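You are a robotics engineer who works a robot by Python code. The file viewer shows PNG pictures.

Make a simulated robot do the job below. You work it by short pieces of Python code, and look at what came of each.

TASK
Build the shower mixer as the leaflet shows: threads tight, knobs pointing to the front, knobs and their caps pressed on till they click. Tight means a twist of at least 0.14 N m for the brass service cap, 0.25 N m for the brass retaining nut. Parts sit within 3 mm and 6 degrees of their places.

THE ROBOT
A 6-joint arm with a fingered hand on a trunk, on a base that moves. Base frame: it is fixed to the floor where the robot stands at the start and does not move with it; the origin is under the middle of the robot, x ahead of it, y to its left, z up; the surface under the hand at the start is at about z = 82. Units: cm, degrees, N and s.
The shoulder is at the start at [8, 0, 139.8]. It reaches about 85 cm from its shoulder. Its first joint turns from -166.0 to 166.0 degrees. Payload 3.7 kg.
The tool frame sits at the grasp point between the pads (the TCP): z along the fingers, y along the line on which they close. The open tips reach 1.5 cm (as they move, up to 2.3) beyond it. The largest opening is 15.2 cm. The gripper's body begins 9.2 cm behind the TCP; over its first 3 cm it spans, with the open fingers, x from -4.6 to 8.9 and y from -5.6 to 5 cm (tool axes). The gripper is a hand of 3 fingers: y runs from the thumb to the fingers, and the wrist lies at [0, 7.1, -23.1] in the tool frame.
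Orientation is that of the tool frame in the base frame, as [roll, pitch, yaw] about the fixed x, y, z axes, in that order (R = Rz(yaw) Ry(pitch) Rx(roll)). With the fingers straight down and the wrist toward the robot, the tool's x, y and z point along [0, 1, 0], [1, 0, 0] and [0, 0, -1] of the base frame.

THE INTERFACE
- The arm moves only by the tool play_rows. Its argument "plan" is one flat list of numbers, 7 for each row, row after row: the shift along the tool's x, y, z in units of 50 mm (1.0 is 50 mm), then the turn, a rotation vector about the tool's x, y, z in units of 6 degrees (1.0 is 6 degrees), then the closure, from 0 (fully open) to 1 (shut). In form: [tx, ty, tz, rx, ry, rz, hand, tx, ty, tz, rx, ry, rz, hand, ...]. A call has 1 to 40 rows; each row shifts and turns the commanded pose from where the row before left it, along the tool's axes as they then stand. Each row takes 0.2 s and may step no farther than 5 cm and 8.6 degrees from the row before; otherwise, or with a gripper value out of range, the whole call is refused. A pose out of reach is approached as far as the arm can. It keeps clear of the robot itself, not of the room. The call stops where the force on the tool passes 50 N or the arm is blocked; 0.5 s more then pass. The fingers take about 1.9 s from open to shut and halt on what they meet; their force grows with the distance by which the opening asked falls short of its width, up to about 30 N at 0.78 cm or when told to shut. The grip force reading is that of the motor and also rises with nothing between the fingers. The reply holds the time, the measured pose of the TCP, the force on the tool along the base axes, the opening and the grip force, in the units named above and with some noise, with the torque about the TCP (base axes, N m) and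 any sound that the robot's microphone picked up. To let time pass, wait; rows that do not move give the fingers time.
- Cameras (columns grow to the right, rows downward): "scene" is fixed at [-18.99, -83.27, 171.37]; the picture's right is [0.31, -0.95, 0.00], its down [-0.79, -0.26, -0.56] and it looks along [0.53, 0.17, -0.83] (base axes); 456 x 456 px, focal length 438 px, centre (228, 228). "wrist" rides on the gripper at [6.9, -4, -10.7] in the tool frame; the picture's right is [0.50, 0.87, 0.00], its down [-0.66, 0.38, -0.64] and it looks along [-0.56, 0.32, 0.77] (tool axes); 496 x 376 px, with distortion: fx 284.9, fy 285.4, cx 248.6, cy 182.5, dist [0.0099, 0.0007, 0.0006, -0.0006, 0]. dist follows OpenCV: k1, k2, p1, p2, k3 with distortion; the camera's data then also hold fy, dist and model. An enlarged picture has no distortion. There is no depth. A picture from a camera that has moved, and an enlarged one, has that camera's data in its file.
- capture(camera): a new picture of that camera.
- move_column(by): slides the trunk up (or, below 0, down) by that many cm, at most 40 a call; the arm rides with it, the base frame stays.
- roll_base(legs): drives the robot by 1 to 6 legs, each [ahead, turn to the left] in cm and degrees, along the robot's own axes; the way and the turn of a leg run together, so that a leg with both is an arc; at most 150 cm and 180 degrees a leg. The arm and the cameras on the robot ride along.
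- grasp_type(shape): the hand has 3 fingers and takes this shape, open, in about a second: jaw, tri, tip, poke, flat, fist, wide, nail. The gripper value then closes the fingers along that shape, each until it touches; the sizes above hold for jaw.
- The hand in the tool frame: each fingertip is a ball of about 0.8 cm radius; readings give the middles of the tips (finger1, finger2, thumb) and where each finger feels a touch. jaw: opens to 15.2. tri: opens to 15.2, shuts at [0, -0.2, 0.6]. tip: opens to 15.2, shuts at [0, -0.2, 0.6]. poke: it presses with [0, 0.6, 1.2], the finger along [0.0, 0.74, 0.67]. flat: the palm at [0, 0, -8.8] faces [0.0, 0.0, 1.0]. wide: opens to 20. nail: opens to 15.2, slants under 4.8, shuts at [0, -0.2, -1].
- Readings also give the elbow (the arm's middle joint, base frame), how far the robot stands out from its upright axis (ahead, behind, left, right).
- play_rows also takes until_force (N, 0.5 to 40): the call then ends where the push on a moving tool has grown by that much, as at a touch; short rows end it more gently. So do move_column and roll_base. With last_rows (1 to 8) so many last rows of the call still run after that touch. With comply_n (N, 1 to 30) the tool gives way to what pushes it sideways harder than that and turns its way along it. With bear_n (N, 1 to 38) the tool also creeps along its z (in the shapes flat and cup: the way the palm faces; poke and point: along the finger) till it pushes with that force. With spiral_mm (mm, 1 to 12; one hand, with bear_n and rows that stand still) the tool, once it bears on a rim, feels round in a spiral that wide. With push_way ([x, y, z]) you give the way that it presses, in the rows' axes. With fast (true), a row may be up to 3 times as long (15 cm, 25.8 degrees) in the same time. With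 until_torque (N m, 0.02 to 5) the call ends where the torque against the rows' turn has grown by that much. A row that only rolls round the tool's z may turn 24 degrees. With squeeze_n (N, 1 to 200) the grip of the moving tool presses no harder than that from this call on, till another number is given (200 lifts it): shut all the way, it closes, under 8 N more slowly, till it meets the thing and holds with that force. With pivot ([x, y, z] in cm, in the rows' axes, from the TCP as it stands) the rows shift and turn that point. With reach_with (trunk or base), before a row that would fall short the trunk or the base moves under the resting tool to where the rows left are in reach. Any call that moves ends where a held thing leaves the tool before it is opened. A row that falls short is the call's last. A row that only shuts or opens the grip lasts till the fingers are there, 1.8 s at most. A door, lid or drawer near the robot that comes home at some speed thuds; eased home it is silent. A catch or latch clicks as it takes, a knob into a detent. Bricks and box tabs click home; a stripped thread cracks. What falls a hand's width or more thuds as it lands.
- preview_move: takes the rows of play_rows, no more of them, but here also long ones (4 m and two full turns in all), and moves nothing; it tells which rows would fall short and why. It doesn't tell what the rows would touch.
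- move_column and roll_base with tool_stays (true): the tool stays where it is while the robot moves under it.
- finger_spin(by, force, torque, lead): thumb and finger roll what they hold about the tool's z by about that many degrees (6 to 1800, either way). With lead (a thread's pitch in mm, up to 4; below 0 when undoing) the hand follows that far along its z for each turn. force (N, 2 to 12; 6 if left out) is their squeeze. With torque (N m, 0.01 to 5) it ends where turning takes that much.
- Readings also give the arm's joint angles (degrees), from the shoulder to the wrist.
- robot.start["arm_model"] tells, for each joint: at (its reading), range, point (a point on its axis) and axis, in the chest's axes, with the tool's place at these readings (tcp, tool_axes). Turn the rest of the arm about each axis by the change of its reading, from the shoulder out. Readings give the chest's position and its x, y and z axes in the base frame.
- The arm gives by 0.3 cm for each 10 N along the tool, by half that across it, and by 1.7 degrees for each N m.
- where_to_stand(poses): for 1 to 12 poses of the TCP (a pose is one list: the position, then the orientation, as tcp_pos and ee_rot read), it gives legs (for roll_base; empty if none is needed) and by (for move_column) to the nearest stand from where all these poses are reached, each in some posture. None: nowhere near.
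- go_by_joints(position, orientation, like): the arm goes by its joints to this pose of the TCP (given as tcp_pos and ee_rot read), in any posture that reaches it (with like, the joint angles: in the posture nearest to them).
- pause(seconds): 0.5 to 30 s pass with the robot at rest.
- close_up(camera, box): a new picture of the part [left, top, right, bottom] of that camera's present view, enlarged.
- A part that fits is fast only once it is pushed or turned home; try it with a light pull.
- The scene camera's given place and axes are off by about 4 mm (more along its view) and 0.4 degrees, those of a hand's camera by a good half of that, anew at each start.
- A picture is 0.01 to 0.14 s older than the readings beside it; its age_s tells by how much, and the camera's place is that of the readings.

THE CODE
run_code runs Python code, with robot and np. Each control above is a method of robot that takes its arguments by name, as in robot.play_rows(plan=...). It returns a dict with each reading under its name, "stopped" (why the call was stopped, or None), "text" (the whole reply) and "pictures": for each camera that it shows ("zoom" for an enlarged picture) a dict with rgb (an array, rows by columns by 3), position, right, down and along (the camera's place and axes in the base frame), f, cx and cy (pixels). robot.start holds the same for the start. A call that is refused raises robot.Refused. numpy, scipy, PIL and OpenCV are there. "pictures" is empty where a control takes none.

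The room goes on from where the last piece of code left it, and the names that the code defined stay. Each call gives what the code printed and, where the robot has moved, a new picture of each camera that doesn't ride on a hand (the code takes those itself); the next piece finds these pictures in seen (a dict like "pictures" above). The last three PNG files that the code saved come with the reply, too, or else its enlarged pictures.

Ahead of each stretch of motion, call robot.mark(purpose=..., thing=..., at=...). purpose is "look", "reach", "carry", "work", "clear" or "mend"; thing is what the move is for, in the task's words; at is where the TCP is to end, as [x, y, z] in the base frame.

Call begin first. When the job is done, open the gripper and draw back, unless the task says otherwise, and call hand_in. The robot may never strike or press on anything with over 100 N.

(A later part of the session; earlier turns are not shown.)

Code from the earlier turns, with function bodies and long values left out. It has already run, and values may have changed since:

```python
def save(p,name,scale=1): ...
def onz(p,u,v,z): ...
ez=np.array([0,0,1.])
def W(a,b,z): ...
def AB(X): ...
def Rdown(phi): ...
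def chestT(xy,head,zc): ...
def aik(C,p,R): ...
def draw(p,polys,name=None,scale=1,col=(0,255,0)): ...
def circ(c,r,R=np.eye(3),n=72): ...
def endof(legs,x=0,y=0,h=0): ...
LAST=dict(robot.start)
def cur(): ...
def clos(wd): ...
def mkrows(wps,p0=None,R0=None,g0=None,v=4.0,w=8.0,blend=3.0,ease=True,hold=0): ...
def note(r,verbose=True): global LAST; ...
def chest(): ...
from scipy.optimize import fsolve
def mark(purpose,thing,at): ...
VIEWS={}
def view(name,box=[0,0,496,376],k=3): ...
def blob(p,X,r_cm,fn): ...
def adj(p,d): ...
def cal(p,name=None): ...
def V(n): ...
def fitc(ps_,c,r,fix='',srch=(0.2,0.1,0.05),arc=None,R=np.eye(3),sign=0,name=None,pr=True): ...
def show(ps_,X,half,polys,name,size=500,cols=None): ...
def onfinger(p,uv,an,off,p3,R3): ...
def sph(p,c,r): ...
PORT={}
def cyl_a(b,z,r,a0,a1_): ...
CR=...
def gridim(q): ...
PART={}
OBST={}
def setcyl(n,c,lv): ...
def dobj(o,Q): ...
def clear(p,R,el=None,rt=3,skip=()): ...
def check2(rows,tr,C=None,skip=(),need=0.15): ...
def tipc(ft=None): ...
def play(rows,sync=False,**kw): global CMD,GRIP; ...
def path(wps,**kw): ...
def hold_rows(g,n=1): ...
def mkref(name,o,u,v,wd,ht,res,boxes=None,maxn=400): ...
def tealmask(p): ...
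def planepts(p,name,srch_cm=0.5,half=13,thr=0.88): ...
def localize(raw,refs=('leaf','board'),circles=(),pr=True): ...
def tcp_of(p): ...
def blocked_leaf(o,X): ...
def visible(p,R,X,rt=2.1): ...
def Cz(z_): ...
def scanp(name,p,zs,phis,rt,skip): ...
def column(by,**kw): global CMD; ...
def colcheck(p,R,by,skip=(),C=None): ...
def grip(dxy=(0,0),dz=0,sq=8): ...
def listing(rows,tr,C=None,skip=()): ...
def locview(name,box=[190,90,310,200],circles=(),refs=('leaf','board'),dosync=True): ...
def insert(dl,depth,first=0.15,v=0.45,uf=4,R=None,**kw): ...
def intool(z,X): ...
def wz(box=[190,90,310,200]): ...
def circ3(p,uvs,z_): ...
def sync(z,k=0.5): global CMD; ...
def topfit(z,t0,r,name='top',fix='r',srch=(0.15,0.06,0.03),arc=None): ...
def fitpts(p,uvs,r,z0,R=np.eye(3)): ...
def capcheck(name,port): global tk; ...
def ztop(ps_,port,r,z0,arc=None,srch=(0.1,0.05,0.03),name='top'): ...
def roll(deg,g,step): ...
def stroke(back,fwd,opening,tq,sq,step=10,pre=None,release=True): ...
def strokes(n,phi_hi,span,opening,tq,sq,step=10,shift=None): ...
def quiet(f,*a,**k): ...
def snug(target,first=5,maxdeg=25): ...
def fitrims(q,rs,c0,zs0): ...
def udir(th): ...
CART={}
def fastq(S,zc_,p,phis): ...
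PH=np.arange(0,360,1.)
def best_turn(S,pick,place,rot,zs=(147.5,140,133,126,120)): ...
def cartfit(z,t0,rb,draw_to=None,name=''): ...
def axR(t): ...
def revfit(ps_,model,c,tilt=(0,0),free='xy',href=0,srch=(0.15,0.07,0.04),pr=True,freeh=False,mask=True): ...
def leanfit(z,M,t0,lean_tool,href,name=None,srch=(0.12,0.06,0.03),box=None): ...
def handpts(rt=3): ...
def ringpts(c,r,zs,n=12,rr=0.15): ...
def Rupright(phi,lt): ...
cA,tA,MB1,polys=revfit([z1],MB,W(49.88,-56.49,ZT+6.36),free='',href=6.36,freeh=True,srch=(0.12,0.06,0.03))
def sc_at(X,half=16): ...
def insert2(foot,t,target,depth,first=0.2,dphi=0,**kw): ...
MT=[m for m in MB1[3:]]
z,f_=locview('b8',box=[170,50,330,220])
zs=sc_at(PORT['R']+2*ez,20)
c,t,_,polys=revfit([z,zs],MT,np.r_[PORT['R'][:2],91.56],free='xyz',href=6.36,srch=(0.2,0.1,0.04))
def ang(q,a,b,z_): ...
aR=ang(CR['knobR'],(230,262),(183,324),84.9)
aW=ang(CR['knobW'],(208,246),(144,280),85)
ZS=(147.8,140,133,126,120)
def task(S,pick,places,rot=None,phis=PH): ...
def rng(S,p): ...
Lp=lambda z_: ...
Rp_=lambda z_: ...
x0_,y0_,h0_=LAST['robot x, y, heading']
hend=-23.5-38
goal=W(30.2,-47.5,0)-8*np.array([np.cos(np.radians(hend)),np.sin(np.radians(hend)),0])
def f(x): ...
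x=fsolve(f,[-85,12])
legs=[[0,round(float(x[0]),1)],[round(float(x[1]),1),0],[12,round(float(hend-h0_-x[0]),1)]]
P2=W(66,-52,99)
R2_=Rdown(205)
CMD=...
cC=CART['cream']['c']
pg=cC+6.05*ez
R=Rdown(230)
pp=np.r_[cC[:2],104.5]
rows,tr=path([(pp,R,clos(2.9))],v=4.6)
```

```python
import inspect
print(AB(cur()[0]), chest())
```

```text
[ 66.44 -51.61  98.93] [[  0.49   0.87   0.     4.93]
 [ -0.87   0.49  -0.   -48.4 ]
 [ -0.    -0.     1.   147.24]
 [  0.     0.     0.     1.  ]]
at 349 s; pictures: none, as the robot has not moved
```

```python
print(AB(pp),AB(cC),AB(pg),len(rows)); print(MB1); print(MT); print(CART); print(PART); print(OBST.keys())
```

```text
[ 88.77 -66.14 104.5 ] [ 88.77 -66.14  82.25] [ 88.77 -66.14  88.3 ] 8
[(np.float64(-0.02154146448762186), 1.15, [(-55, 55)], -1), (np.float64(1.8875684660927536), 1.17, [(-55, 55)], -1), (np.float64(1.602638208114313), 1.17, [(-55, 55)], 1), (np.float64(4.463490103402012), 1.15, [(-35, 35)], 0), (np.float64(6.383958100376964), 0.9, [(65, 140), (220, 295)], 0), (np.float64(7.757537362043535), 0.4, [(70, 290)], 0)]
[(np.float64(4.463490103402012), 1.15, [(-35, 35)], 0), (np.float64(6.383958100376964), 0.9, [(65, 140), (220, 295)], 0), (np.float64(7.757537362043535), 0.4, [(70, 290)], 0)]
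{'blue': {'c': array([ 23.21, -71.69,  82.25]), 'th': np.float64(277.13563795905753)}, 'cream': {'c': array([ 55.04, -96.05,  82.25]), 'th': np.float64(263.24128891045683)}}
{'white': {'c': array([ 55.83, -37.41,  82.33]), 'r': np.float64(1.0193019575605613), 'lv': [(np.float64(0.927840228738475), np.float64(0.9968216946642107))]}, 'red': {'c': array([ 47.08, -59.22,  82.33]), 'r': np.float64(0.9760792978150216), 'lv': [(0.93, 1.0)]}, 'filt1': {'c': array([ 70.01, -24.37,  82.2 ]), 'r': np.float64(1.0568116880734009), 'lv': [(np.float64(2.0485678385099106), np.float64(1.071557524282848))]}, 'filt2': {'c': array([ 12.81, -89.95,  82.33]), 'r': np.float64(1.1042009736802196), 'lv': [(np.float64(1.8113066378638933), np.float64(1.0663327218717087))]}, 'cap1': {'c': array([ 42.66, -77.08,  82.33]), 'r': np.float64(1.784879176594396), 'lv': [(np.float64(3.405165488222252), np.float64(1.795905646593664))]}, 'nut1': {'c': array([ 17.35, -76.72,  82.33]), 'r': np.float64(2.2382854085315795), 'lv': [(np.float64(2.4256243012758887), np.float64(2.2511699481602365))]}, 'nut2': {'c': array([ 17.81, -93.18,  82.33]), 'r': np.float64(2.2514062242110056), 'lv': [(np.float64(2.399649888213574), np.float64(2.2369731406620406))]}, 'orange': {'c': array([ 18.21, -84.18,  82.33]), 'r': np.float64(1.6338095481066561), 'lv': [(np.float64(0.7617157661182148), np.float64(1.6016196537741172))]}, 'sl1': {'c': array([ 48.77, -88.26,  82.33]), 'r': np.float64(2.5854430352477036), 'lv': [(np.float64(4.814743208825618), np.float64(2.558014770819778)), (np.float64(3.4147806036318826), np.float64(2.9752683200879386))]}, 'sl2': {'c': array([ 28.97, -95.5 ,  82.33]), 'r': np.float64(2.6355491539977103), 'lv': [(np.float64(4.74034216146066), np.float64(2.567323754154663)), (np.float64(3.306248804975695), np.float64(2.9697792264073235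))]}, 'ring1': {'c': array([ 53.64, -75.46,  82.33]), 'r': np.float64(2.8876791679486904), 'lv': [(np.float64(0.8686316332953652), np.float64(2.994935798061555))]}, 'ring2': {'c': array([  40.69, -101.26,   82.33]), 'r': np.float64(3.089561525708962), 'lv': [(np.float64(0.47229797083950587), np.float64(3.027936087628349))]}, 'knobR': {'c': array([ 61.64, -87.22,  82.33]), 'r': np.float64(2.863660136701698), 'lv': [(np.float64(2.4904240681617438), np.float64(2.791440552277982))]}, 'knobW': {'c': array([ 33.54, -83.53,  82.33]), 'r': np.float64(2.7299891353691965), 'lv': [(np.float64(2.6361232238325556), np.float64(2.7678502017978612))]}, 'blue': {'c': array([ 23.15, -71.69,  82.33]), 'r': np.float64(1.1198981686590797), 'lv': [(4.0, 1.15), (6.17, 0.89), (7.59, 0.39)]}, 'cream': {'c': array([ 55.14, -96.08,  82.33]), 'r': np.float64(1.4629093196710006), 'lv': [(np.float64(4.003427201051224), np.float64(1.3727701462875779)), (np.float64(6.173323087039321), np.float64(0.8913621568332319)), (np.float64(7.592833733489044), np.float64(0.3854349328954814))]}, 'valve1': {'c': array([ 49.74, -52.18,  82.33]), 'r': 0.8, 'lv': [(2.5, 0.8)]}, 'cap2': {'c': array([ 75.65, -25.85,  82.2 ]), 'r': 1.8, 'lv': [(3.62, 1.8)]}}
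dict_keys(['white', 'red', 'nut1', 'nut2', 'orange', 'sl1', 'sl2', 'ring1', 'ring2', 'knobR', 'knobW', 'cream', 'board', 'bar', 'hot', 'hotpipe', 'cold', 'coldpipe', 'L', 'R', 'tray', 'plate', 'lever', 'table', 'hotvalve', 'foot', 'coldvalve', 'blue'])
at 349 s; pictures: none, as the robot has not moved
```

```python
pp=np.r_[cC[:2],105.2]
rows,tr=path([(pp,Rdown(230),clos(2.9))])
ok=check2(rows,tr)
colcheck(pp,Rdown(230),-13.6)
scanp('grasp',pg,[133.6],[220,230,240],2.0,('cream',))
if ok:
    mark('reach','cream cartridge',pg)
    play(rows); column(-13.6)
    z=view('cr1',[150,60,350,240],k=4); f=view('cr1f',k=2)
    polys=[circ(cC+ez*h,r) for h,r in [(0,1.4),(4.3,1.4),(6.45,0.9),(7.8,0.39)]]
    draw(cal(z),polys,'a.png'); draw(cal(f),polys,'b.png')
```

```text
rows 9 joint margin (19.8, array([ -39.,    9.,    0.,  106.,  -36.,  -95., -125.])) clear (10.08, 'f2-leaflet') elbow z 114 | every row is in reach
  column (1.39, 'f2tip-cream')
grasp 133.6  | 220: m30 q4=32 ez117 2.2 thtip-tray | 230: m24 q4=38 ez115 2.3 thtip-tray | 240: m9 q4=41 ez114 2.5 f1tip-tray
t 351.8 tcp(ab) [ 88.85 -65.93 105.21] phi 230.0 tilt [-0.13 -0.15] F(ab) [-0.66  1.02  0.6 ] Tq [-0.1, -0.04, 0.01] w 2.97 gf 0.0 stop: None
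    fingertips: [[1.99, 1.14, 0.63], [-2.01, 1.15, 0.57], [-0.01, -2.35, 0.58]] | joint angles: [-22.6, 51.0, 0.0, 45.8, -18.5, -61.0, -150.9] | joints allow a turn about the tool's z of: [30.0, -10.0]
    meas-cmd [0.08 0.21 0.01] [-0.09  0.18  0.  ]
t 354.0 tcp(ab) [ 88.84 -66.    91.61] phi 230.0 tilt [-0.05 -0.22] F(ab) [-0.47 -0.42  0.1 ] Tq [-0.01, -0.01, -0.05] w 2.97 gf 0.2 stop: None
    fingertips: [[1.99, 1.14, 0.63], [-2.01, 1.15, 0.57], [-0.01, -2.35, 0.58]] | joint angles: [-22.7, 51.1, 0.0, 45.9, -18.5, -61.1, -150.8]
    chest dz -13.52 meas-cmd [0.06 0.14 0.01]
at 354 s; pictures: scene, a.png, b.png
```

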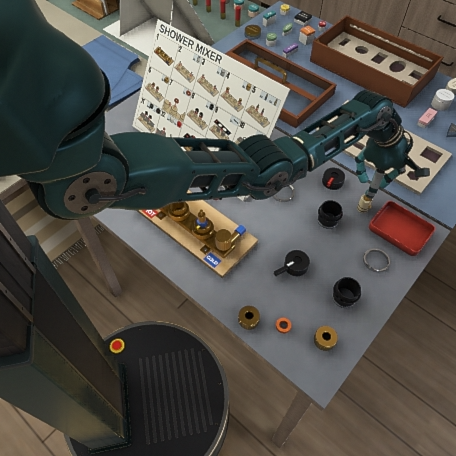

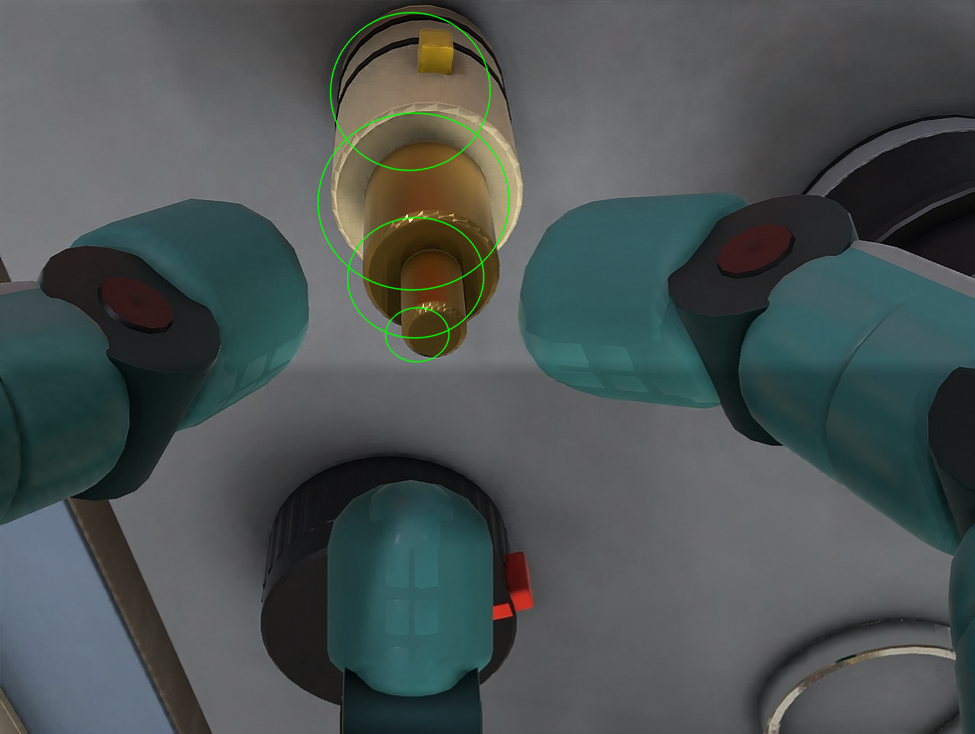

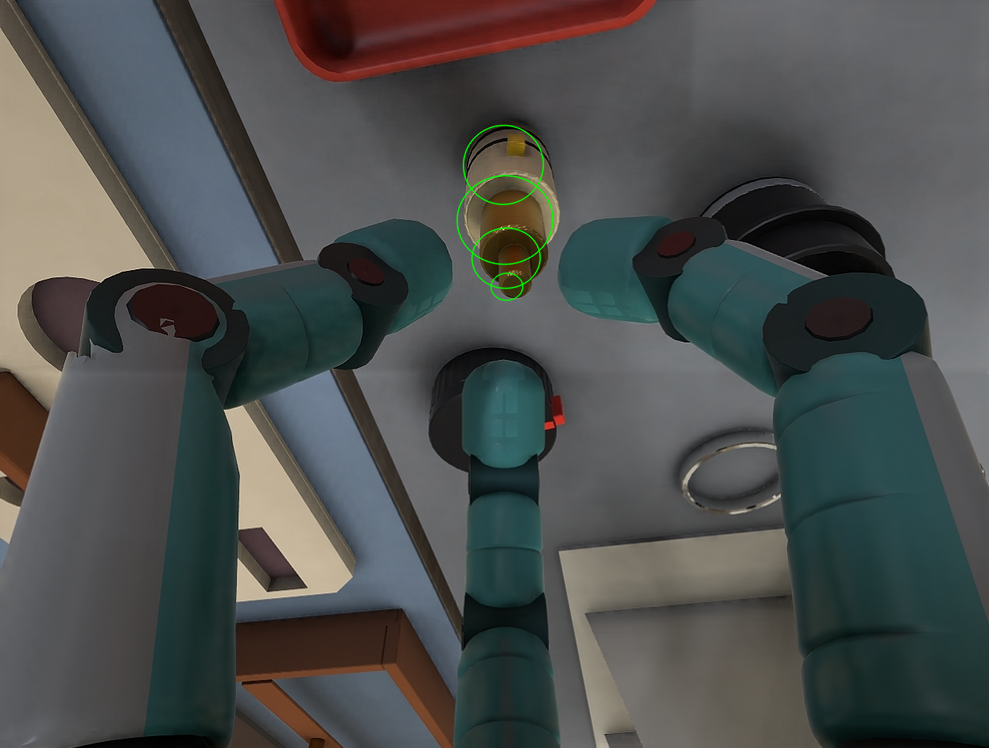

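```python
z=cal(view('cr1',[200,50,300,160],k=6))
MC0=[(0.0,1.4,[(-55,55)],0),(1.89,1.42,[(-55,55)],-1),(1.6,1.42,[(-55,55)],1),(4.46,1.4,[(-100,100)],0),(6.38,0.9,[(65,140),(220,295)],0),(7.76,0.4,[(70,290)],0)]
c0=cC+W(-0.2,-0.08,0)
polys=[circ(c0+ez*m[0],m[1]) for m in MC0]
draw(z,polys,'a.png',1.4)
q=sc_at(cC+4*ez,16); draw(q,polys,'b.png',2)
```

```text
at 354 s; pictures: a.png, b.png
```

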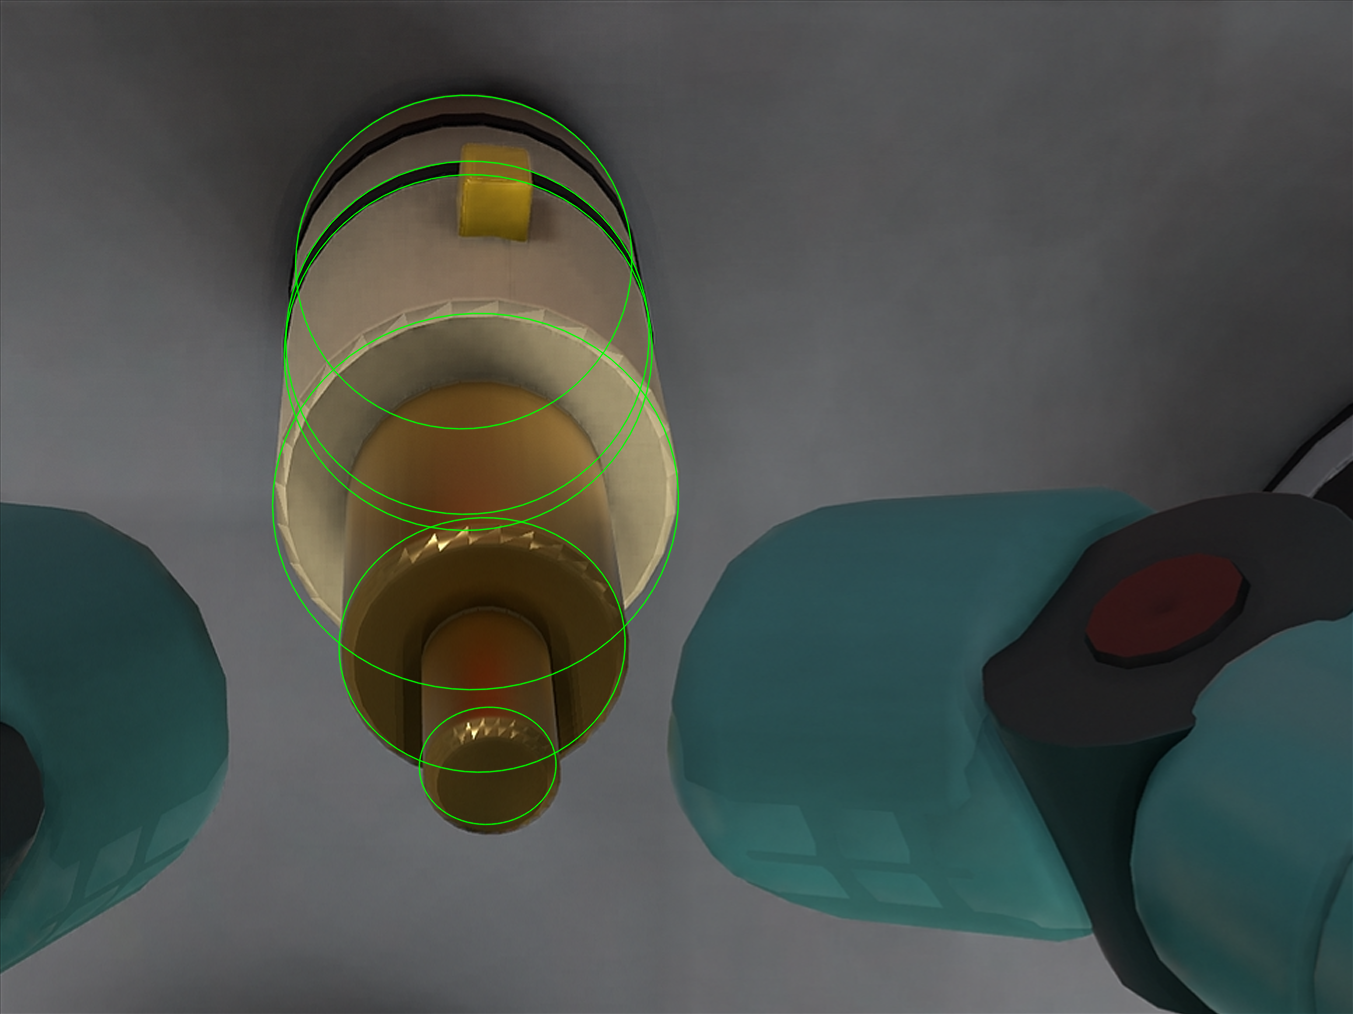

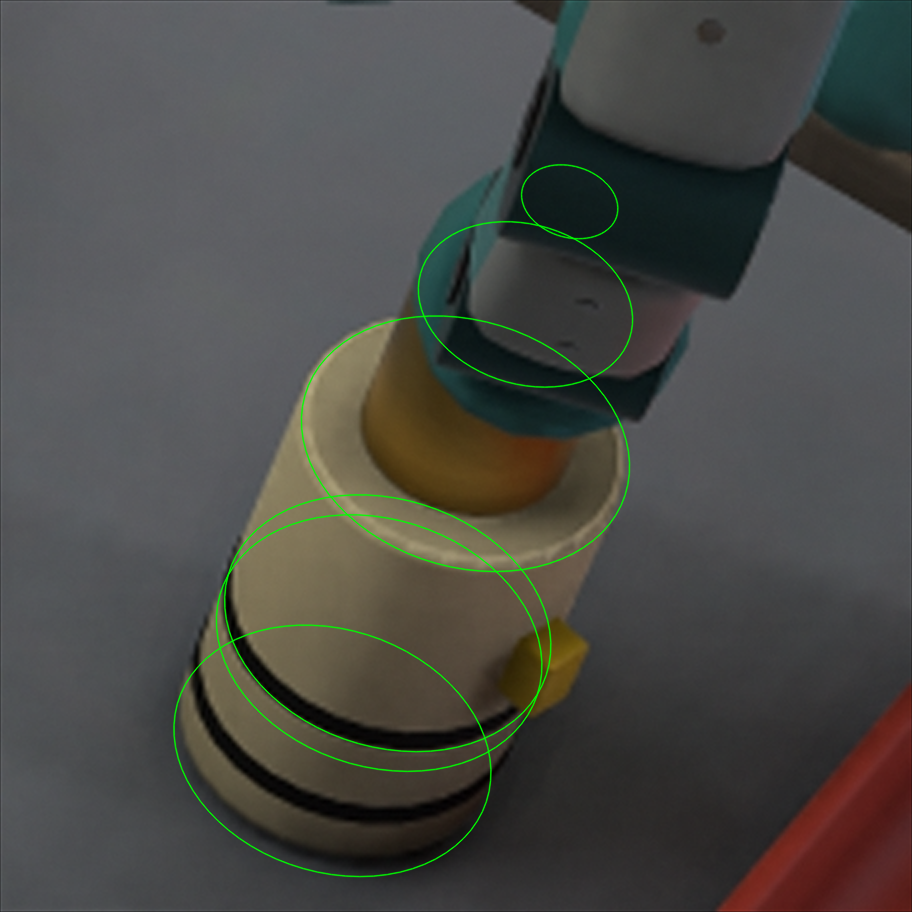

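```python
M=[MC0[i] for i in (0,1,2,4,5)]
c1,t1,_,polys=revfit([z],M,c0,free='xyz')
print(intool(z,c1))
MC0[3]=(4.3,1.4,[(-35,35)],0)
c2,t2,MC1,polys=revfit([z],MC0,c1,free='',freeh=True)
# lug
u=blob; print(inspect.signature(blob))
k=1.4
lug=np.array([[462,181],[532,184],[528,240],[458,236]])/k
for h in (2.9,3.0,3.1):
    P=np.array([onz(z,uv,c1[2]+h) for uv in lug]).reshape(-1,3); d=AB(P.mean(0)-c1); print(h,[np.round(np.linalg.norm((p-c1)[:2]),2) for p in P],np.degrees(np.arctan2(d[1],d[0]))%360)
draw(z,polys,'a.png',1.0)
```

```text
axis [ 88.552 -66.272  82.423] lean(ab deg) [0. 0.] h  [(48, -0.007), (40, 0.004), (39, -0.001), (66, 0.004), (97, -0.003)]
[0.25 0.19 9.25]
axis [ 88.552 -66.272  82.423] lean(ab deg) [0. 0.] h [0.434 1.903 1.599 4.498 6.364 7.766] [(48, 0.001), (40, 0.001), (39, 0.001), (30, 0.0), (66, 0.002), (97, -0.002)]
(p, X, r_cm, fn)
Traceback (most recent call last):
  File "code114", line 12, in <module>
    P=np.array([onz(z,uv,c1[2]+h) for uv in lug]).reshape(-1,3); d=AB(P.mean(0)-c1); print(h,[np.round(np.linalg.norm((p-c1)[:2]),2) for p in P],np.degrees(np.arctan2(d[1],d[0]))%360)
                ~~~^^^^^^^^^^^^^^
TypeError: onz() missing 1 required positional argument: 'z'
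at 354 s; pictures: none, as the robot has not moved
```

```python
for h in (2.9,3.0,3.1):
    P=np.array([onz(z,uv[0],uv[1],c1[2]+h) for uv in lug]).reshape(-1,3); d=AB(P.mean(0)-c1); print(h,[np.round(np.linalg.norm((p-c1)[:2]),2) for p in P],np.degrees(np.arctan2(d[1],d[0]))%360)
MC1[0]=(0.0,1.4,[(-55,55)],0)
p_,R_=tcp_of(z); print(AB(p_),AB(CMD[0]),AB(cur()[0]))
dl=c1-p_; print(AB(dl))
tgt=CMD[0]+np.r_[dl[:2],0]-ez*(9.25-6.1)
rows,tr=path([(CMD[0]+np.r_[dl[:2],-0.5],None,None),(tgt,None,None)],v=1.0,blend=0.3)
print(check2(rows,tr,skip=('cream',)))
r=play(rows,until_force=4)
z2=cal(view('cr2',[190,50,310,200],k=5))
c3,t3,_,polys=revfit([z2],MC1[1:],c1,free='xyz'); print(intool(z2,c3)); draw(z2,polys,'a.png')
```

```text
2.9 [np.float64(1.72), np.float64(1.74), np.float64(1.36), np.float64(1.35)] 255.08031683812678
3.0 [np.float64(1.76), np.float64(1.77), np.float64(1.4), np.float64(1.38)] 255.32820602694667
3.1 [np.float64(1.79), np.float64(1.81), np.float64(1.43), np.float64(1.42)] 255.56520879297386
[ 88.86 -66.17  91.68] [ 88.77 -66.14  91.6 ] [ 88.84 -66.    91.61]
[-0.3  -0.1  -9.25]
  rows 5 joint margin (20.7, array([ -22.,   51.,    0.,   46.,  -18.,  -61., -151.])) clear (2.3, 'thtip-tray') elbow z 115 | every row is in reach
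True
t 355.9 tcp(ab) [ 88.75 -66.05  88.48] phi 230.0 tilt [-0.12 -0.29] F(ab) [-0.51 -0.33  0.1 ] Tq [0.0, 0.01, 0.0] w 2.97 gf 0.1 stop: None
    fingertips: [[1.99, 1.14, 0.63], [-2.01, 1.15, 0.57], [-0.01, -2.35, 0.58]] | joint angles: [-22.5, 51.0, 0.0, 39.1, -19.8, -54.7, -148.4] | joints allow a turn about the tool's z of: [20.0, -10.0]
    meas-cmd [0.28 0.19 0.03] [-0.22  0.22  0.  ]
axis [ 88.494 -66.19   82.592] lean(ab deg) [0. 0.] h  [(32, -0.003), (27, -0.001), (31, -0.02), (66, 0.011), (97, -0.0)]
[ 0.1  -0.01  6.  ]
at 356 s; pictures: scene, a.png
```

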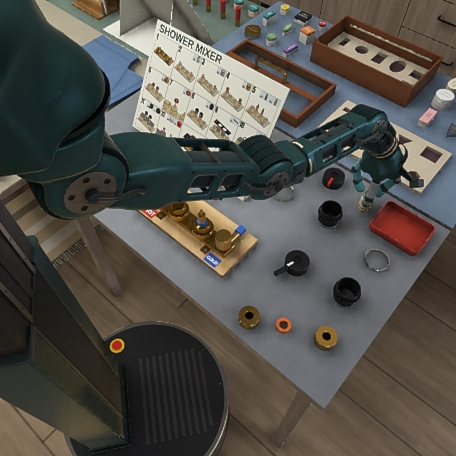

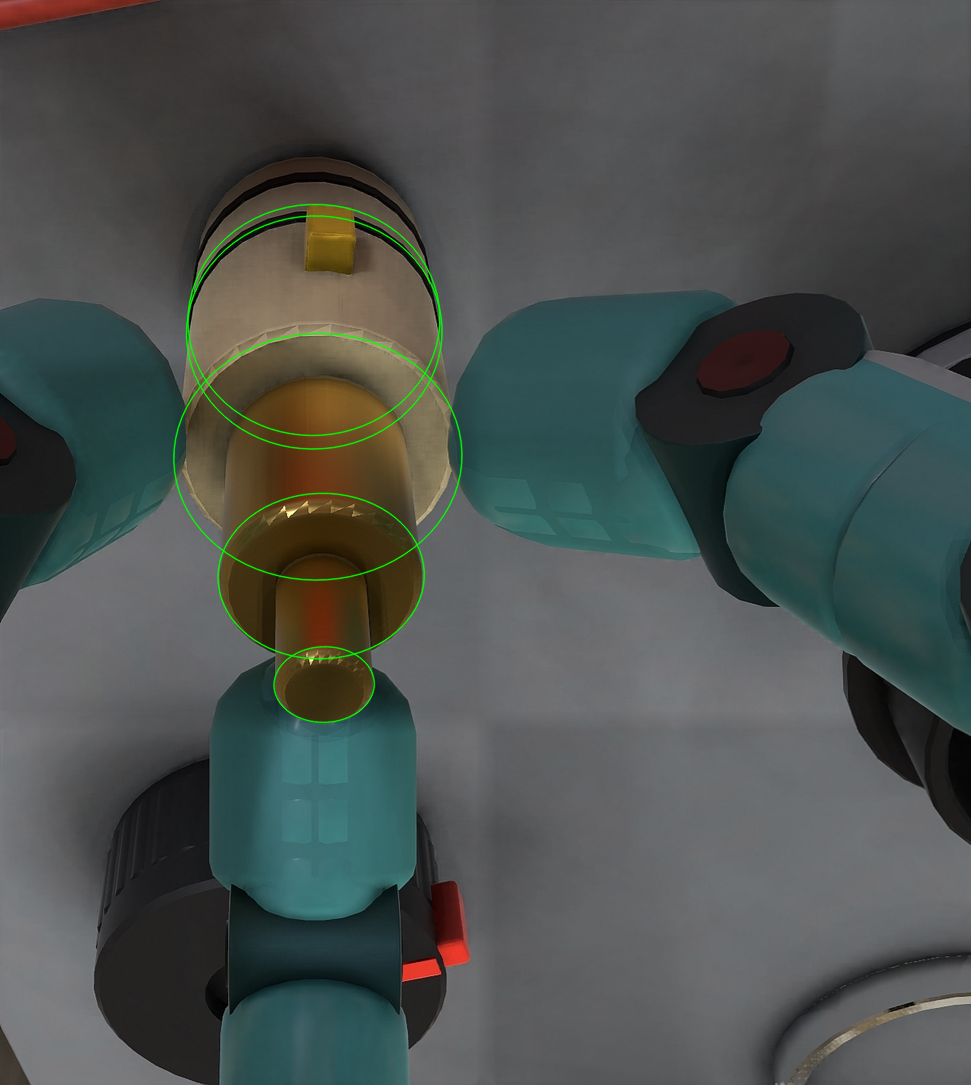

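```python
r=grip(dxy=(0.08,0),sq=8); r=play(hold_rows(1.0,1))
print(LAST.get('touch'), r['text'][:900])
z3=cal(view('cr3',[190,50,310,200],k=5))
ti=intool(z2,c3)
c4,t4,ti4,lt4=leanfit(z3,MC1[1:],[0.05,0,6.0],[0,0],0,name='a.png')
```

```text
t 357.3 tcp(ab) [ 88.75 -66.13  88.27] phi 230.0 tilt [-0.12 -0.29] F(ab) [-0.42 -0.29  0.4 ] Tq [-0.01, 0.01, 0.0] w 1.48 gf 7.8 stop: None
    fingertips: [[1.29, 0.86, 0.57], [-1.34, 0.84, 0.6], [-0.06, -1.4, 0.54]] | touch: [[0.83, 0.51, 0.6], [-0.73, 0.46, 0.52], [0.11, -0.77, 0.61]] | joint angles: [-22.4, 50.9, 0.0, 39.2, -19.8, -54.5, -148.5] | joints allow a turn about the tool's z of: [20.0, -10.0]
    meas-cmd [ 0.33  0.18 -0.18] [-0.22  0.22  0.  ]
    tips (array([-0.02,  0.11,  0.57]), np.float64(1.5094816150374752))
t 357.6 tcp(ab) [ 88.74 -66.12  88.26] phi 230.0 tilt [-0.12 -0.29] F(ab) [-0.57 -0.69 -0.2 ] Tq [-0.01, 0.02, -0.03] w 1.37 gf 7.9 stop: None
    mean force: [0.74, -0.72, -0.09] | fingertips: [[1.29, 0.86, 0.57], [-1.34, 0.84, 0.6], [-0.06, -1.4, 0.54]] | touch: [[0.7, 0.51, 0.64], [-0.74, 0.46, 0.6], [0.14, -0.83, 0.64]] | joint angles: [-22.4, 50.9, 0.0, 39.1, -19.8, -54.5, -148.5] | joints allow a turn about the tool's z of: [20.0, -10.0]
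    meas-cmd [ 0.32  0.18 -0.19] [-0.22  0.22  0.  ]
[[0.7, 0.51, 0.64], [-0.74, 0.46, 0.6], [0.14, -0.83, 0.64]] time: 357.6
tcp_pos: [55.01, -96.02, 88.26]
ee_rot: [-179.9, -0.3, -153.5]
force: [-0.8, -0.4, -0.2]
mean force: [0.74, -0.72, -0.09]
torque: [-0.01, 0.02, -0.03]
grip_width: 1.37
grasp_force: 7.9
shape: tip
fingertips: [[1.29, 0.86, 0.57], [-1.34, 0.84, 0.6], [-0.06, -1.4, 0.54]]
touch: [[0.7, 0.51, 0.64], [-0.74, 0.46, 0.6], [0.14, -0.83, 0.64]]
joint angles: [-22.4, 50.9, 0.0, 39.1, -19.8, -54.5, -148.5]
elbow: [31.21, -73.23, 114.76]
joints allow a turn about the tool's z of: [20.0, -10.0]
trunk travel left (down, up): [-69.8, 14.2]
robot x, y, heading: [4.93, -48.35, -60.6]
stands out: [71.9, 26.8, 30.4, 30.4]
chest position: [4.82, -48.48, 133.72]
chest axes: [[0.4871, -0.8733, -0.0002], [0.8733, 0.4871, -0.0001], [0.0002, -0.0001, 1.0]]
axis [ 88.435 -66.462  82.283] lean(ab deg) [0.15 3.72] h  [(46, 0.002), (21, -0.001), (30, -0.022), (51, -0.002), (91, -0.002)]
    in tool [ 0.25 -0.09  6.  ] lean in tool (deg) [-2.7   2.26]
at 358 s; pictures: scene, a.png
```

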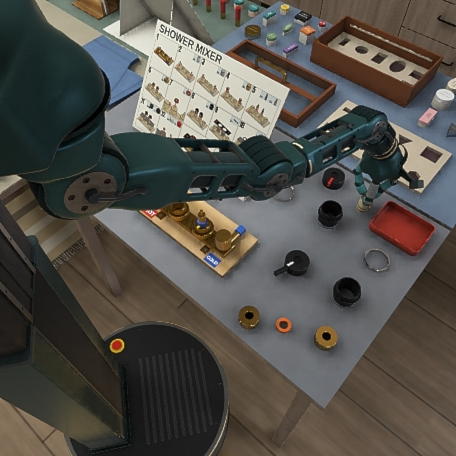

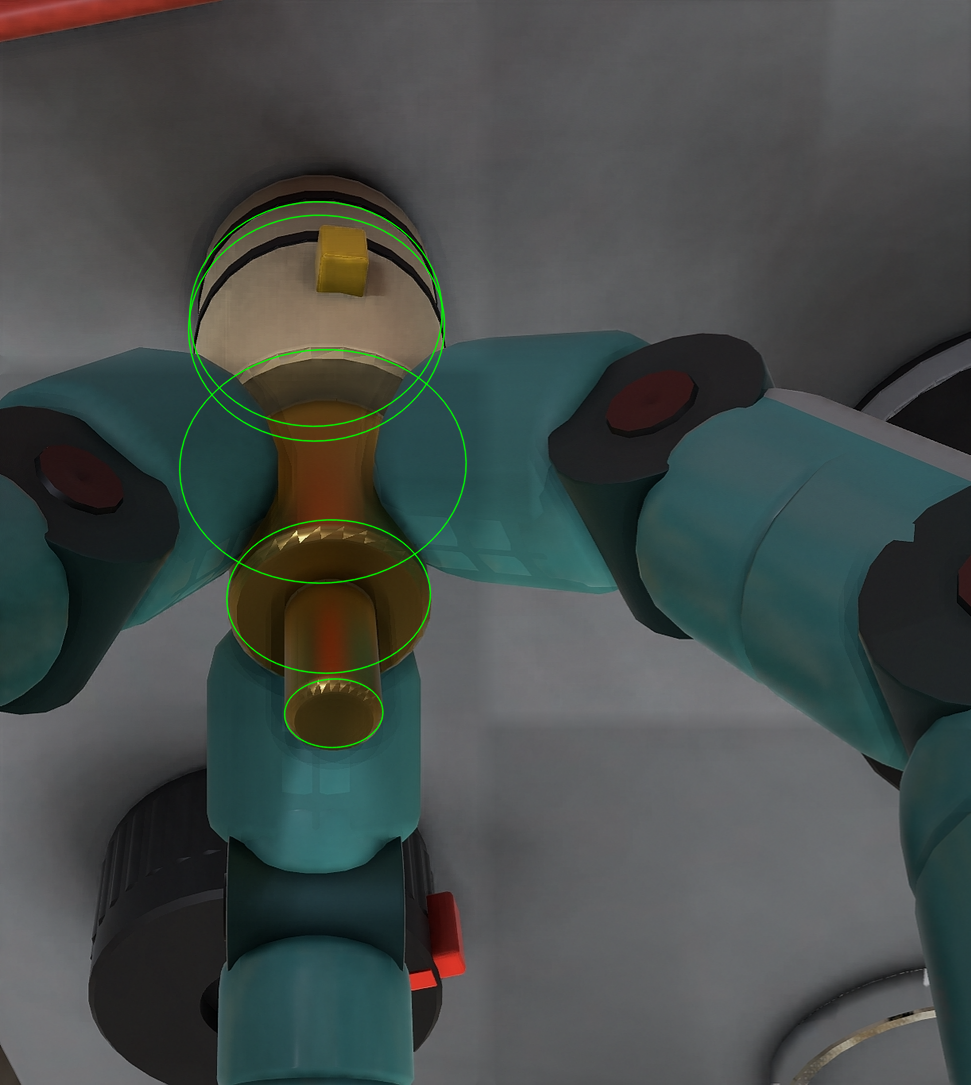

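```python
OBST.pop('cream',None); HELD=1.5; HP=ringpts([0,0.1],1.45,[6.0,4,2])
C=Cz(147.3)
p0=CMD[0]+13.6*ez
ph=PORT['L'][:2]; off=Rdown(222)@np.array([0,0.1,0])
pend=np.r_[ph-off[:2],95.1]
rows,tr=mkrows([(np.r_[W(62,-41,0)[:2],102.0],Rdown(224),None),(pend+ez*2.5,Rdown(222),None),(pend,None,None)],p0,CMD[1],1.0,blend=3)
listing(rows,tr,C)
colcheck(CMD[0],CMD[1],13.6,skip=('table',))
```

```text
[ 87.58 -65.5  102.05] 230 m 22 [  47.  -59. -150.] (10.07, 'held-sl1')
[ 85.2  -63.23 102.04] 229 m 22 [  61.  -66. -150.] (9.04, 'held-sl1')
[ 82.52 -60.66 102.04] 229 m 23 [  73.  -72. -149.] (8.89, 'held-sl1')
[ 79.84 -58.09 102.03] 228 m 25 [  83.  -77. -147.] (8.89, 'held-sl1')
[ 77.17 -55.53 102.03] 227 m 26 [  91.  -82. -146.] (8.51, 'f2-leaflet')
[ 74.49 -52.96 102.02] 227 m 29 [  99.  -86. -143.] (7.93, 'f2-leaflet')
[ 71.81 -50.4  102.02] 226 m 25 [ 105.  -90. -141.] (8.28, 'f2tip-leaflet')
[ 69.13 -47.83 102.01] 226 m 22 [ 110.  -93. -138.] (8.3, 'held-leaflet')
[ 66.45 -45.26 102.01] 225 m 18 [ 115.  -97. -134.] (9.2, 'held-leaflet')
[ 63.77 -42.7  101.99] 224 m 14 [ 118. -101. -130.] (6.99, 'held-blue')
[ 61.3  -40.12 101.38] 224 m 11 [ 120. -104. -124.] (4.62, 'held-blue')
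[ 59.08 -37.55  99.94] 223 m 10 [ 119. -105. -117.] (3.58, 'held-blue')
[ 56.9  -34.97  98.41] 222 m 8 [ 117. -107. -110.] (3.96, 'held-L')
[ 55.76 -33.61  96.26] 222 m 9 [ 113. -106. -104.] (1.81, 'held-L')
[ 55.76 -33.61  95.1 ] 222 m 11 [ 111. -104. -102.] (0.65, 'held-L')
  column (1.33, 'held-tray')
at 358 s; pictures: none, as the robot has not moved
```

```python
mark('carry','cream cartridge',np.r_[ph,91.2])
column(13.6)
rows,tr=path([(np.r_[W(62,-41,0)[:2],102.0],Rdown(224),None),(pend+ez*2.5,Rdown(222),None),(pend,None,None)],blend=3)
if check2(rows,tr):
    r=play(rows)
    z,f=locview('L1',[190,50,310,200])
    draw(f,[circ(PORT['L']*[1,1,0]+ez*88.45,1.87),circ(PORT['R']*[1,1,0]+ez*88.45,1.87)],'b.png',0.7)
    draw(z,[circ(PORT['L']*[1,1,0]+ez*88.45,1.87),circ(PORT['L']*[1,1,0]+ez*88.45,1.455)],'a.png')
    q=sc_at(PORT['L']*[1,1,0]+ez*91,22); draw(q,[circ(PORT['L']*[1,1,0]+ez*88.45,1.87)],'c.png',1.5)
```

```text
t 359.8 tcp(ab) [ 88.64 -66.13 101.88] phi 230.0 tilt [-0.12 -0.29] F(ab) [-0.21 -0.53 -0.5 ] Tq [0.01, -0.01, -0.01] w 1.43 gf 8.1 stop: None
    fingertips: [[1.29, 0.86, 0.57], [-1.34, 0.84, 0.6], [-0.03, -1.25, 0.62]] | touch: [[0.75, 0.49, 0.62], [-0.8, 0.45, 0.57], [0.1, -0.82, 0.65]] | joint angles: [-22.4, 51.0, 0.0, 38.9, -19.8, -54.4, -148.5]
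    chest dz 13.61 meas-cmd [ 0.22  0.18 -0.17]
  rows 15 joint margin (7.6, array([ -76.,   -1.,    0.,  117.,  -42., -107., -110.])) clear (0.65, 'held-L') elbow z 113 | every row is in reach
t 363.3 tcp(ab) [ 56.05 -33.42  95.08] phi 221.9 tilt [-0.13  0.15] F(ab) [-0.08 -0.58 -1.7 ] Tq [-0.02, 0.0, -0.03] w 1.43 gf 8.2 stop: None
    fingertips: [[1.29, 0.86, 0.57], [-1.34, 0.71, 0.52], [-0.03, -1.25, 0.62]] | touch: [[0.7, 0.56, 0.62], [-1.02, 0.53, 0.65], [0.04, -0.76, 0.59]] | joint angles: [-79.7, -1.6, 0.0, 110.2, -41.4, -104.5, -101.8] | joints allow a turn about the tool's z of: [10.0, -70.0]
    meas-cmd [ 0.29  0.19 -0.02] [ 0.19  0.06 -0.1 ]
loc d [-0.056 -0.056 -0.099 -0.244 -0.083  0.029] sd [0.036 0.031 0.021 0.04  0.064 0.051] [(190, 0.003)]
    sync by [ 0.16  0.09 -0.07] [ 0.14 -0.15 -0.1 ]
at 363 s; pictures: scene, b.png, a.png, c.png
```

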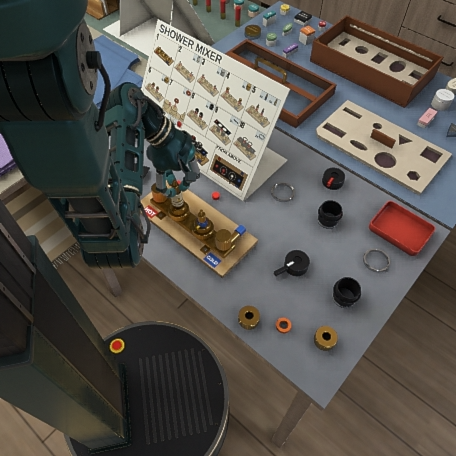

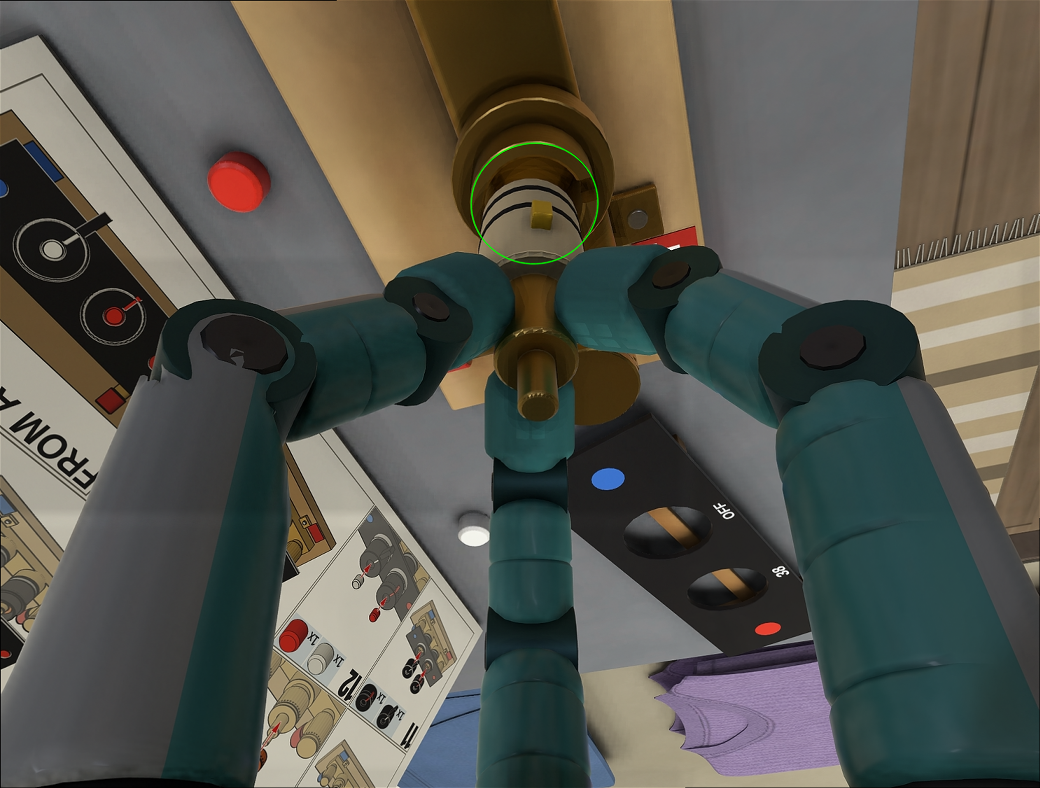

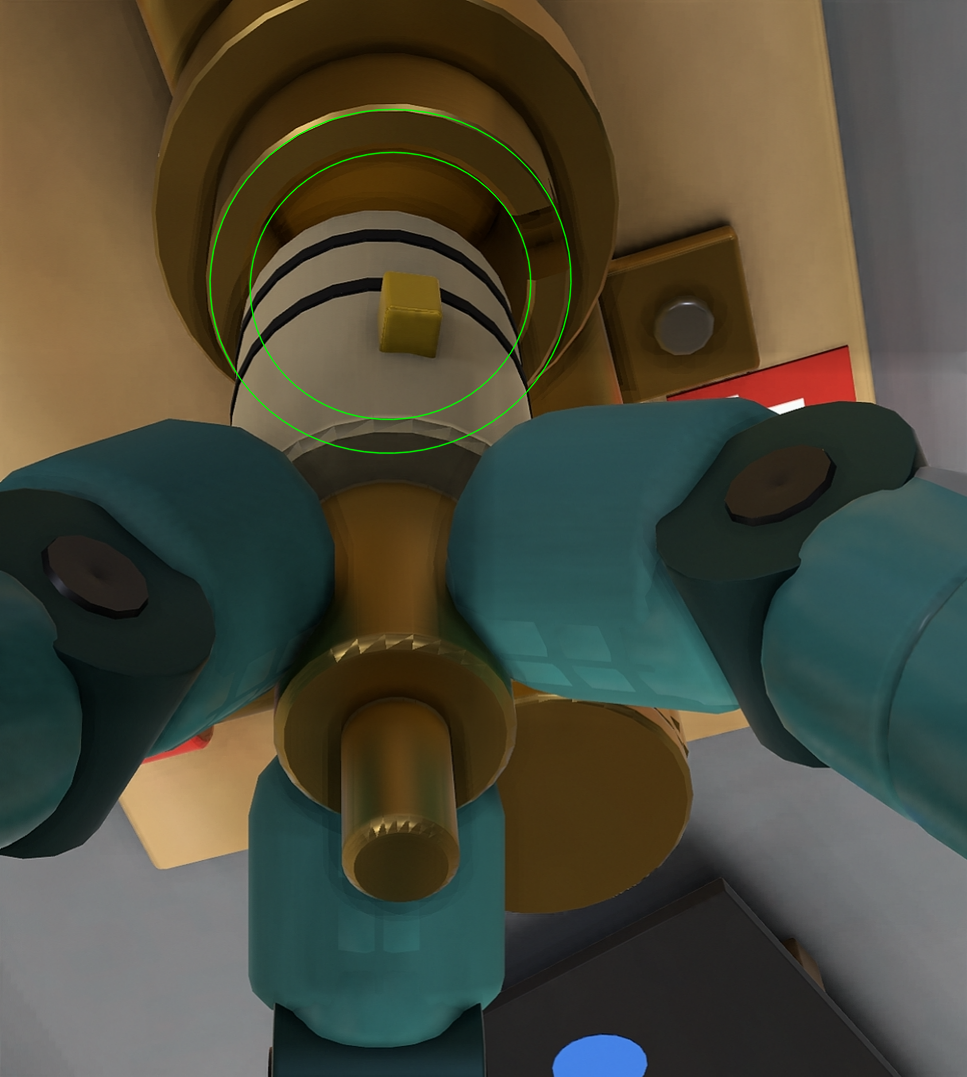

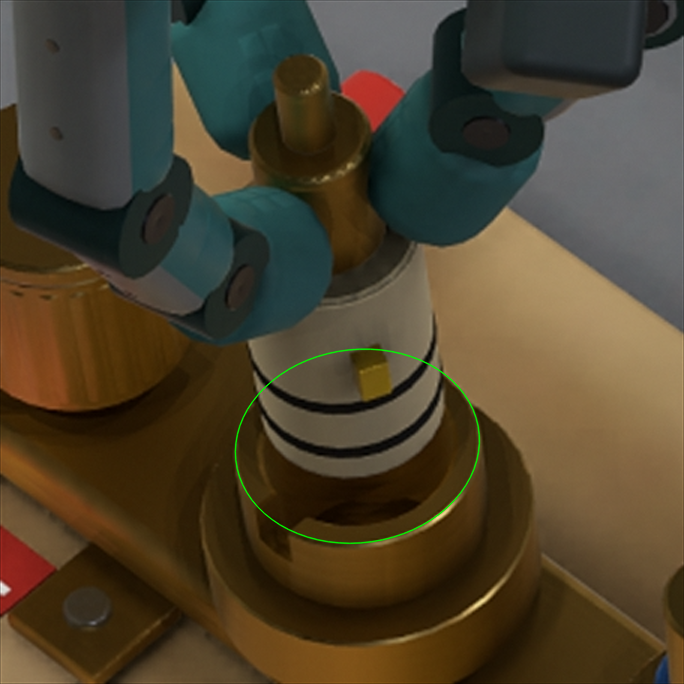

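```python
zU=cal(VIEWS['cr1'])
MC2=[(0.0,1.4,[(-50,50)],0),(0.72,1.42,[(-50,50)],-1),(0.44,1.42,[(-50,50)],1),(1.9,1.42,[(-50,-20),(22,50)],-1),(1.6,1.42,[(-50,-20),(22,50)],1),(4.5,1.4,[(-35,35)],0),(6.364,0.9,[(65,140),(220,295)],0),(7.766,0.4,[(70,290)],0)]
c_,t_,MC3,polys=revfit([zU],MC2,c1,free='',freeh=[1,2,3,4,5],srch=(0.05,0.03))
p_,R_=tcp_of(z)
for t0 in ([0,0.1,5.8],):
    c5,t5,ti5,lt5=leanfit(z,MC3,t0,[0,0],0,name='a.png',srch=(0.1,0.05,0.03))
print(AB(c5-PORT['L']),c5[2]-88.45)
cL,rL=fitc([q],np.r_[PORT['L'][:2],88.45],1.87,fix='zr',arc=[(-20,100)],name='L in scene')
Ms=[(h,r,[(-60,60)] if h<2.5 else a,s) for h,r,a,s in MC3]
cs,ts,_,polys=revfit([q],Ms[:5]+[(6.364,0.9,[(-90,90)],0),(7.766,0.4,[(70,290)],0)],c5,t5,free='xyuv',srch=(0.12,0.06,0.04))
draw(q,polys,'c.png',1.5)
```

```text
axis [ 88.552 -66.272  82.423] lean(ab deg) [0. 0.] h [0.    0.797 0.5   1.914 1.604 4.496 6.364 7.766] [(44, -0.008), (44, 0.001), (44, 0.0), (25, 0.002), (24, -0.0), (30, 0.001), (66, 0.001), (97, -0.002)]
axis [ 55.898 -33.351  89.229] lean(ab deg) [-0.7  -0.87] h  [(44, -0.012), (44, 0.001), (44, 0.001), (23, 0.009), (23, 0.011), (28, 0.001), (66, 0.004), (97, 0.004)]
    in tool [-0.08  0.13  5.8 ] lean in tool (deg) [ 0.91 -0.1 ]
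[0.21 0.18 0.78] 0.7791487347985679
L in scene [ 55.687 -33.53   88.45 ] r 1.870 med 0.003 n 27
axis [ 55.827 -33.402  89.229] lean(ab deg) [-0.48  0.02] h  [(53, -0.001), (53, -0.008), (53, 0.012), (50, -0.012), (53, 0.012), (74, 0.013), (97, -0.001)]
at 363 s; pictures: a.png, c.png
```

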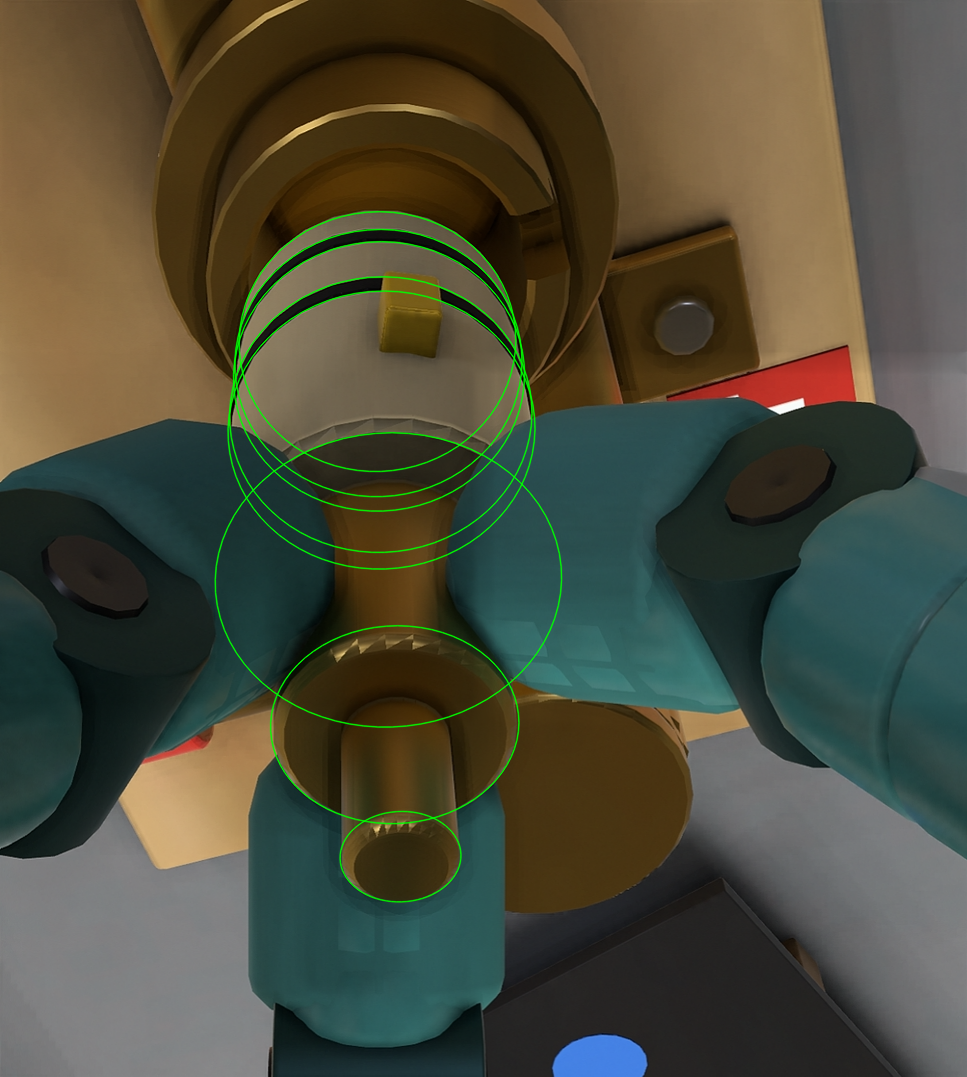

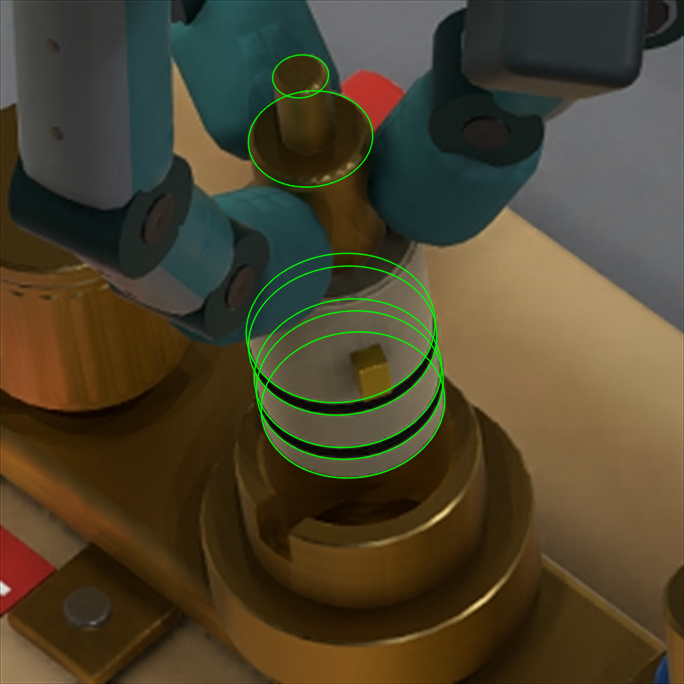

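```python
cLw,_=fitc([z],np.r_[PORT['L'][:2],88.45],1.455,fix='zr',arc=[(-70,50)],name='bore in wrist',srch=(0.1,0.05,0.03))
cLw2,_=fitc([z],np.r_[PORT['L'][:2],88.45],1.87,fix='zr',arc=[(-90,90)],name='boss in wrist',srch=(0.1,0.05,0.03),sign=0)
cj,tj,_,polys=revfit([z,q],[(h,r,a,s) for h,r,a,s in MC3 if h!=4.496 and not(4<h<5)],c5,t5,free='xyzuv',srch=(0.1,0.06,0.04))
print(AB(cj-PORT['L']),cj[2]-88.45,intool(z,cj))
draw(z,polys+[circ(cLw,1.455),circ(cLw2,1.87)],'a.png')
```

```text
bore in wrist [ 55.702 -33.58   88.45 ] r 1.455 med 0.002 n 30
boss in wrist [ 55.699 -33.595  88.45 ] r 1.870 med 0.004 n 42
axis [ 55.914 -33.298  89.041] lean(ab deg) [-0.47  0.09] h  [(44, -0.004), (44, 0.0), (44, 0.003), (23, -0.006), (23, 0.0), (66, -0.009), (97, 0.0), (44, 0.001), (44, -0.005), (44, 0.013), (24, -0.01), (25, 0.013), (66, 0.004), (97, -0.003)]
[0.22 0.24 0.59] 0.5913227658000864 [-0.13  0.16  5.99]
at 363 s; pictures: a.png
```

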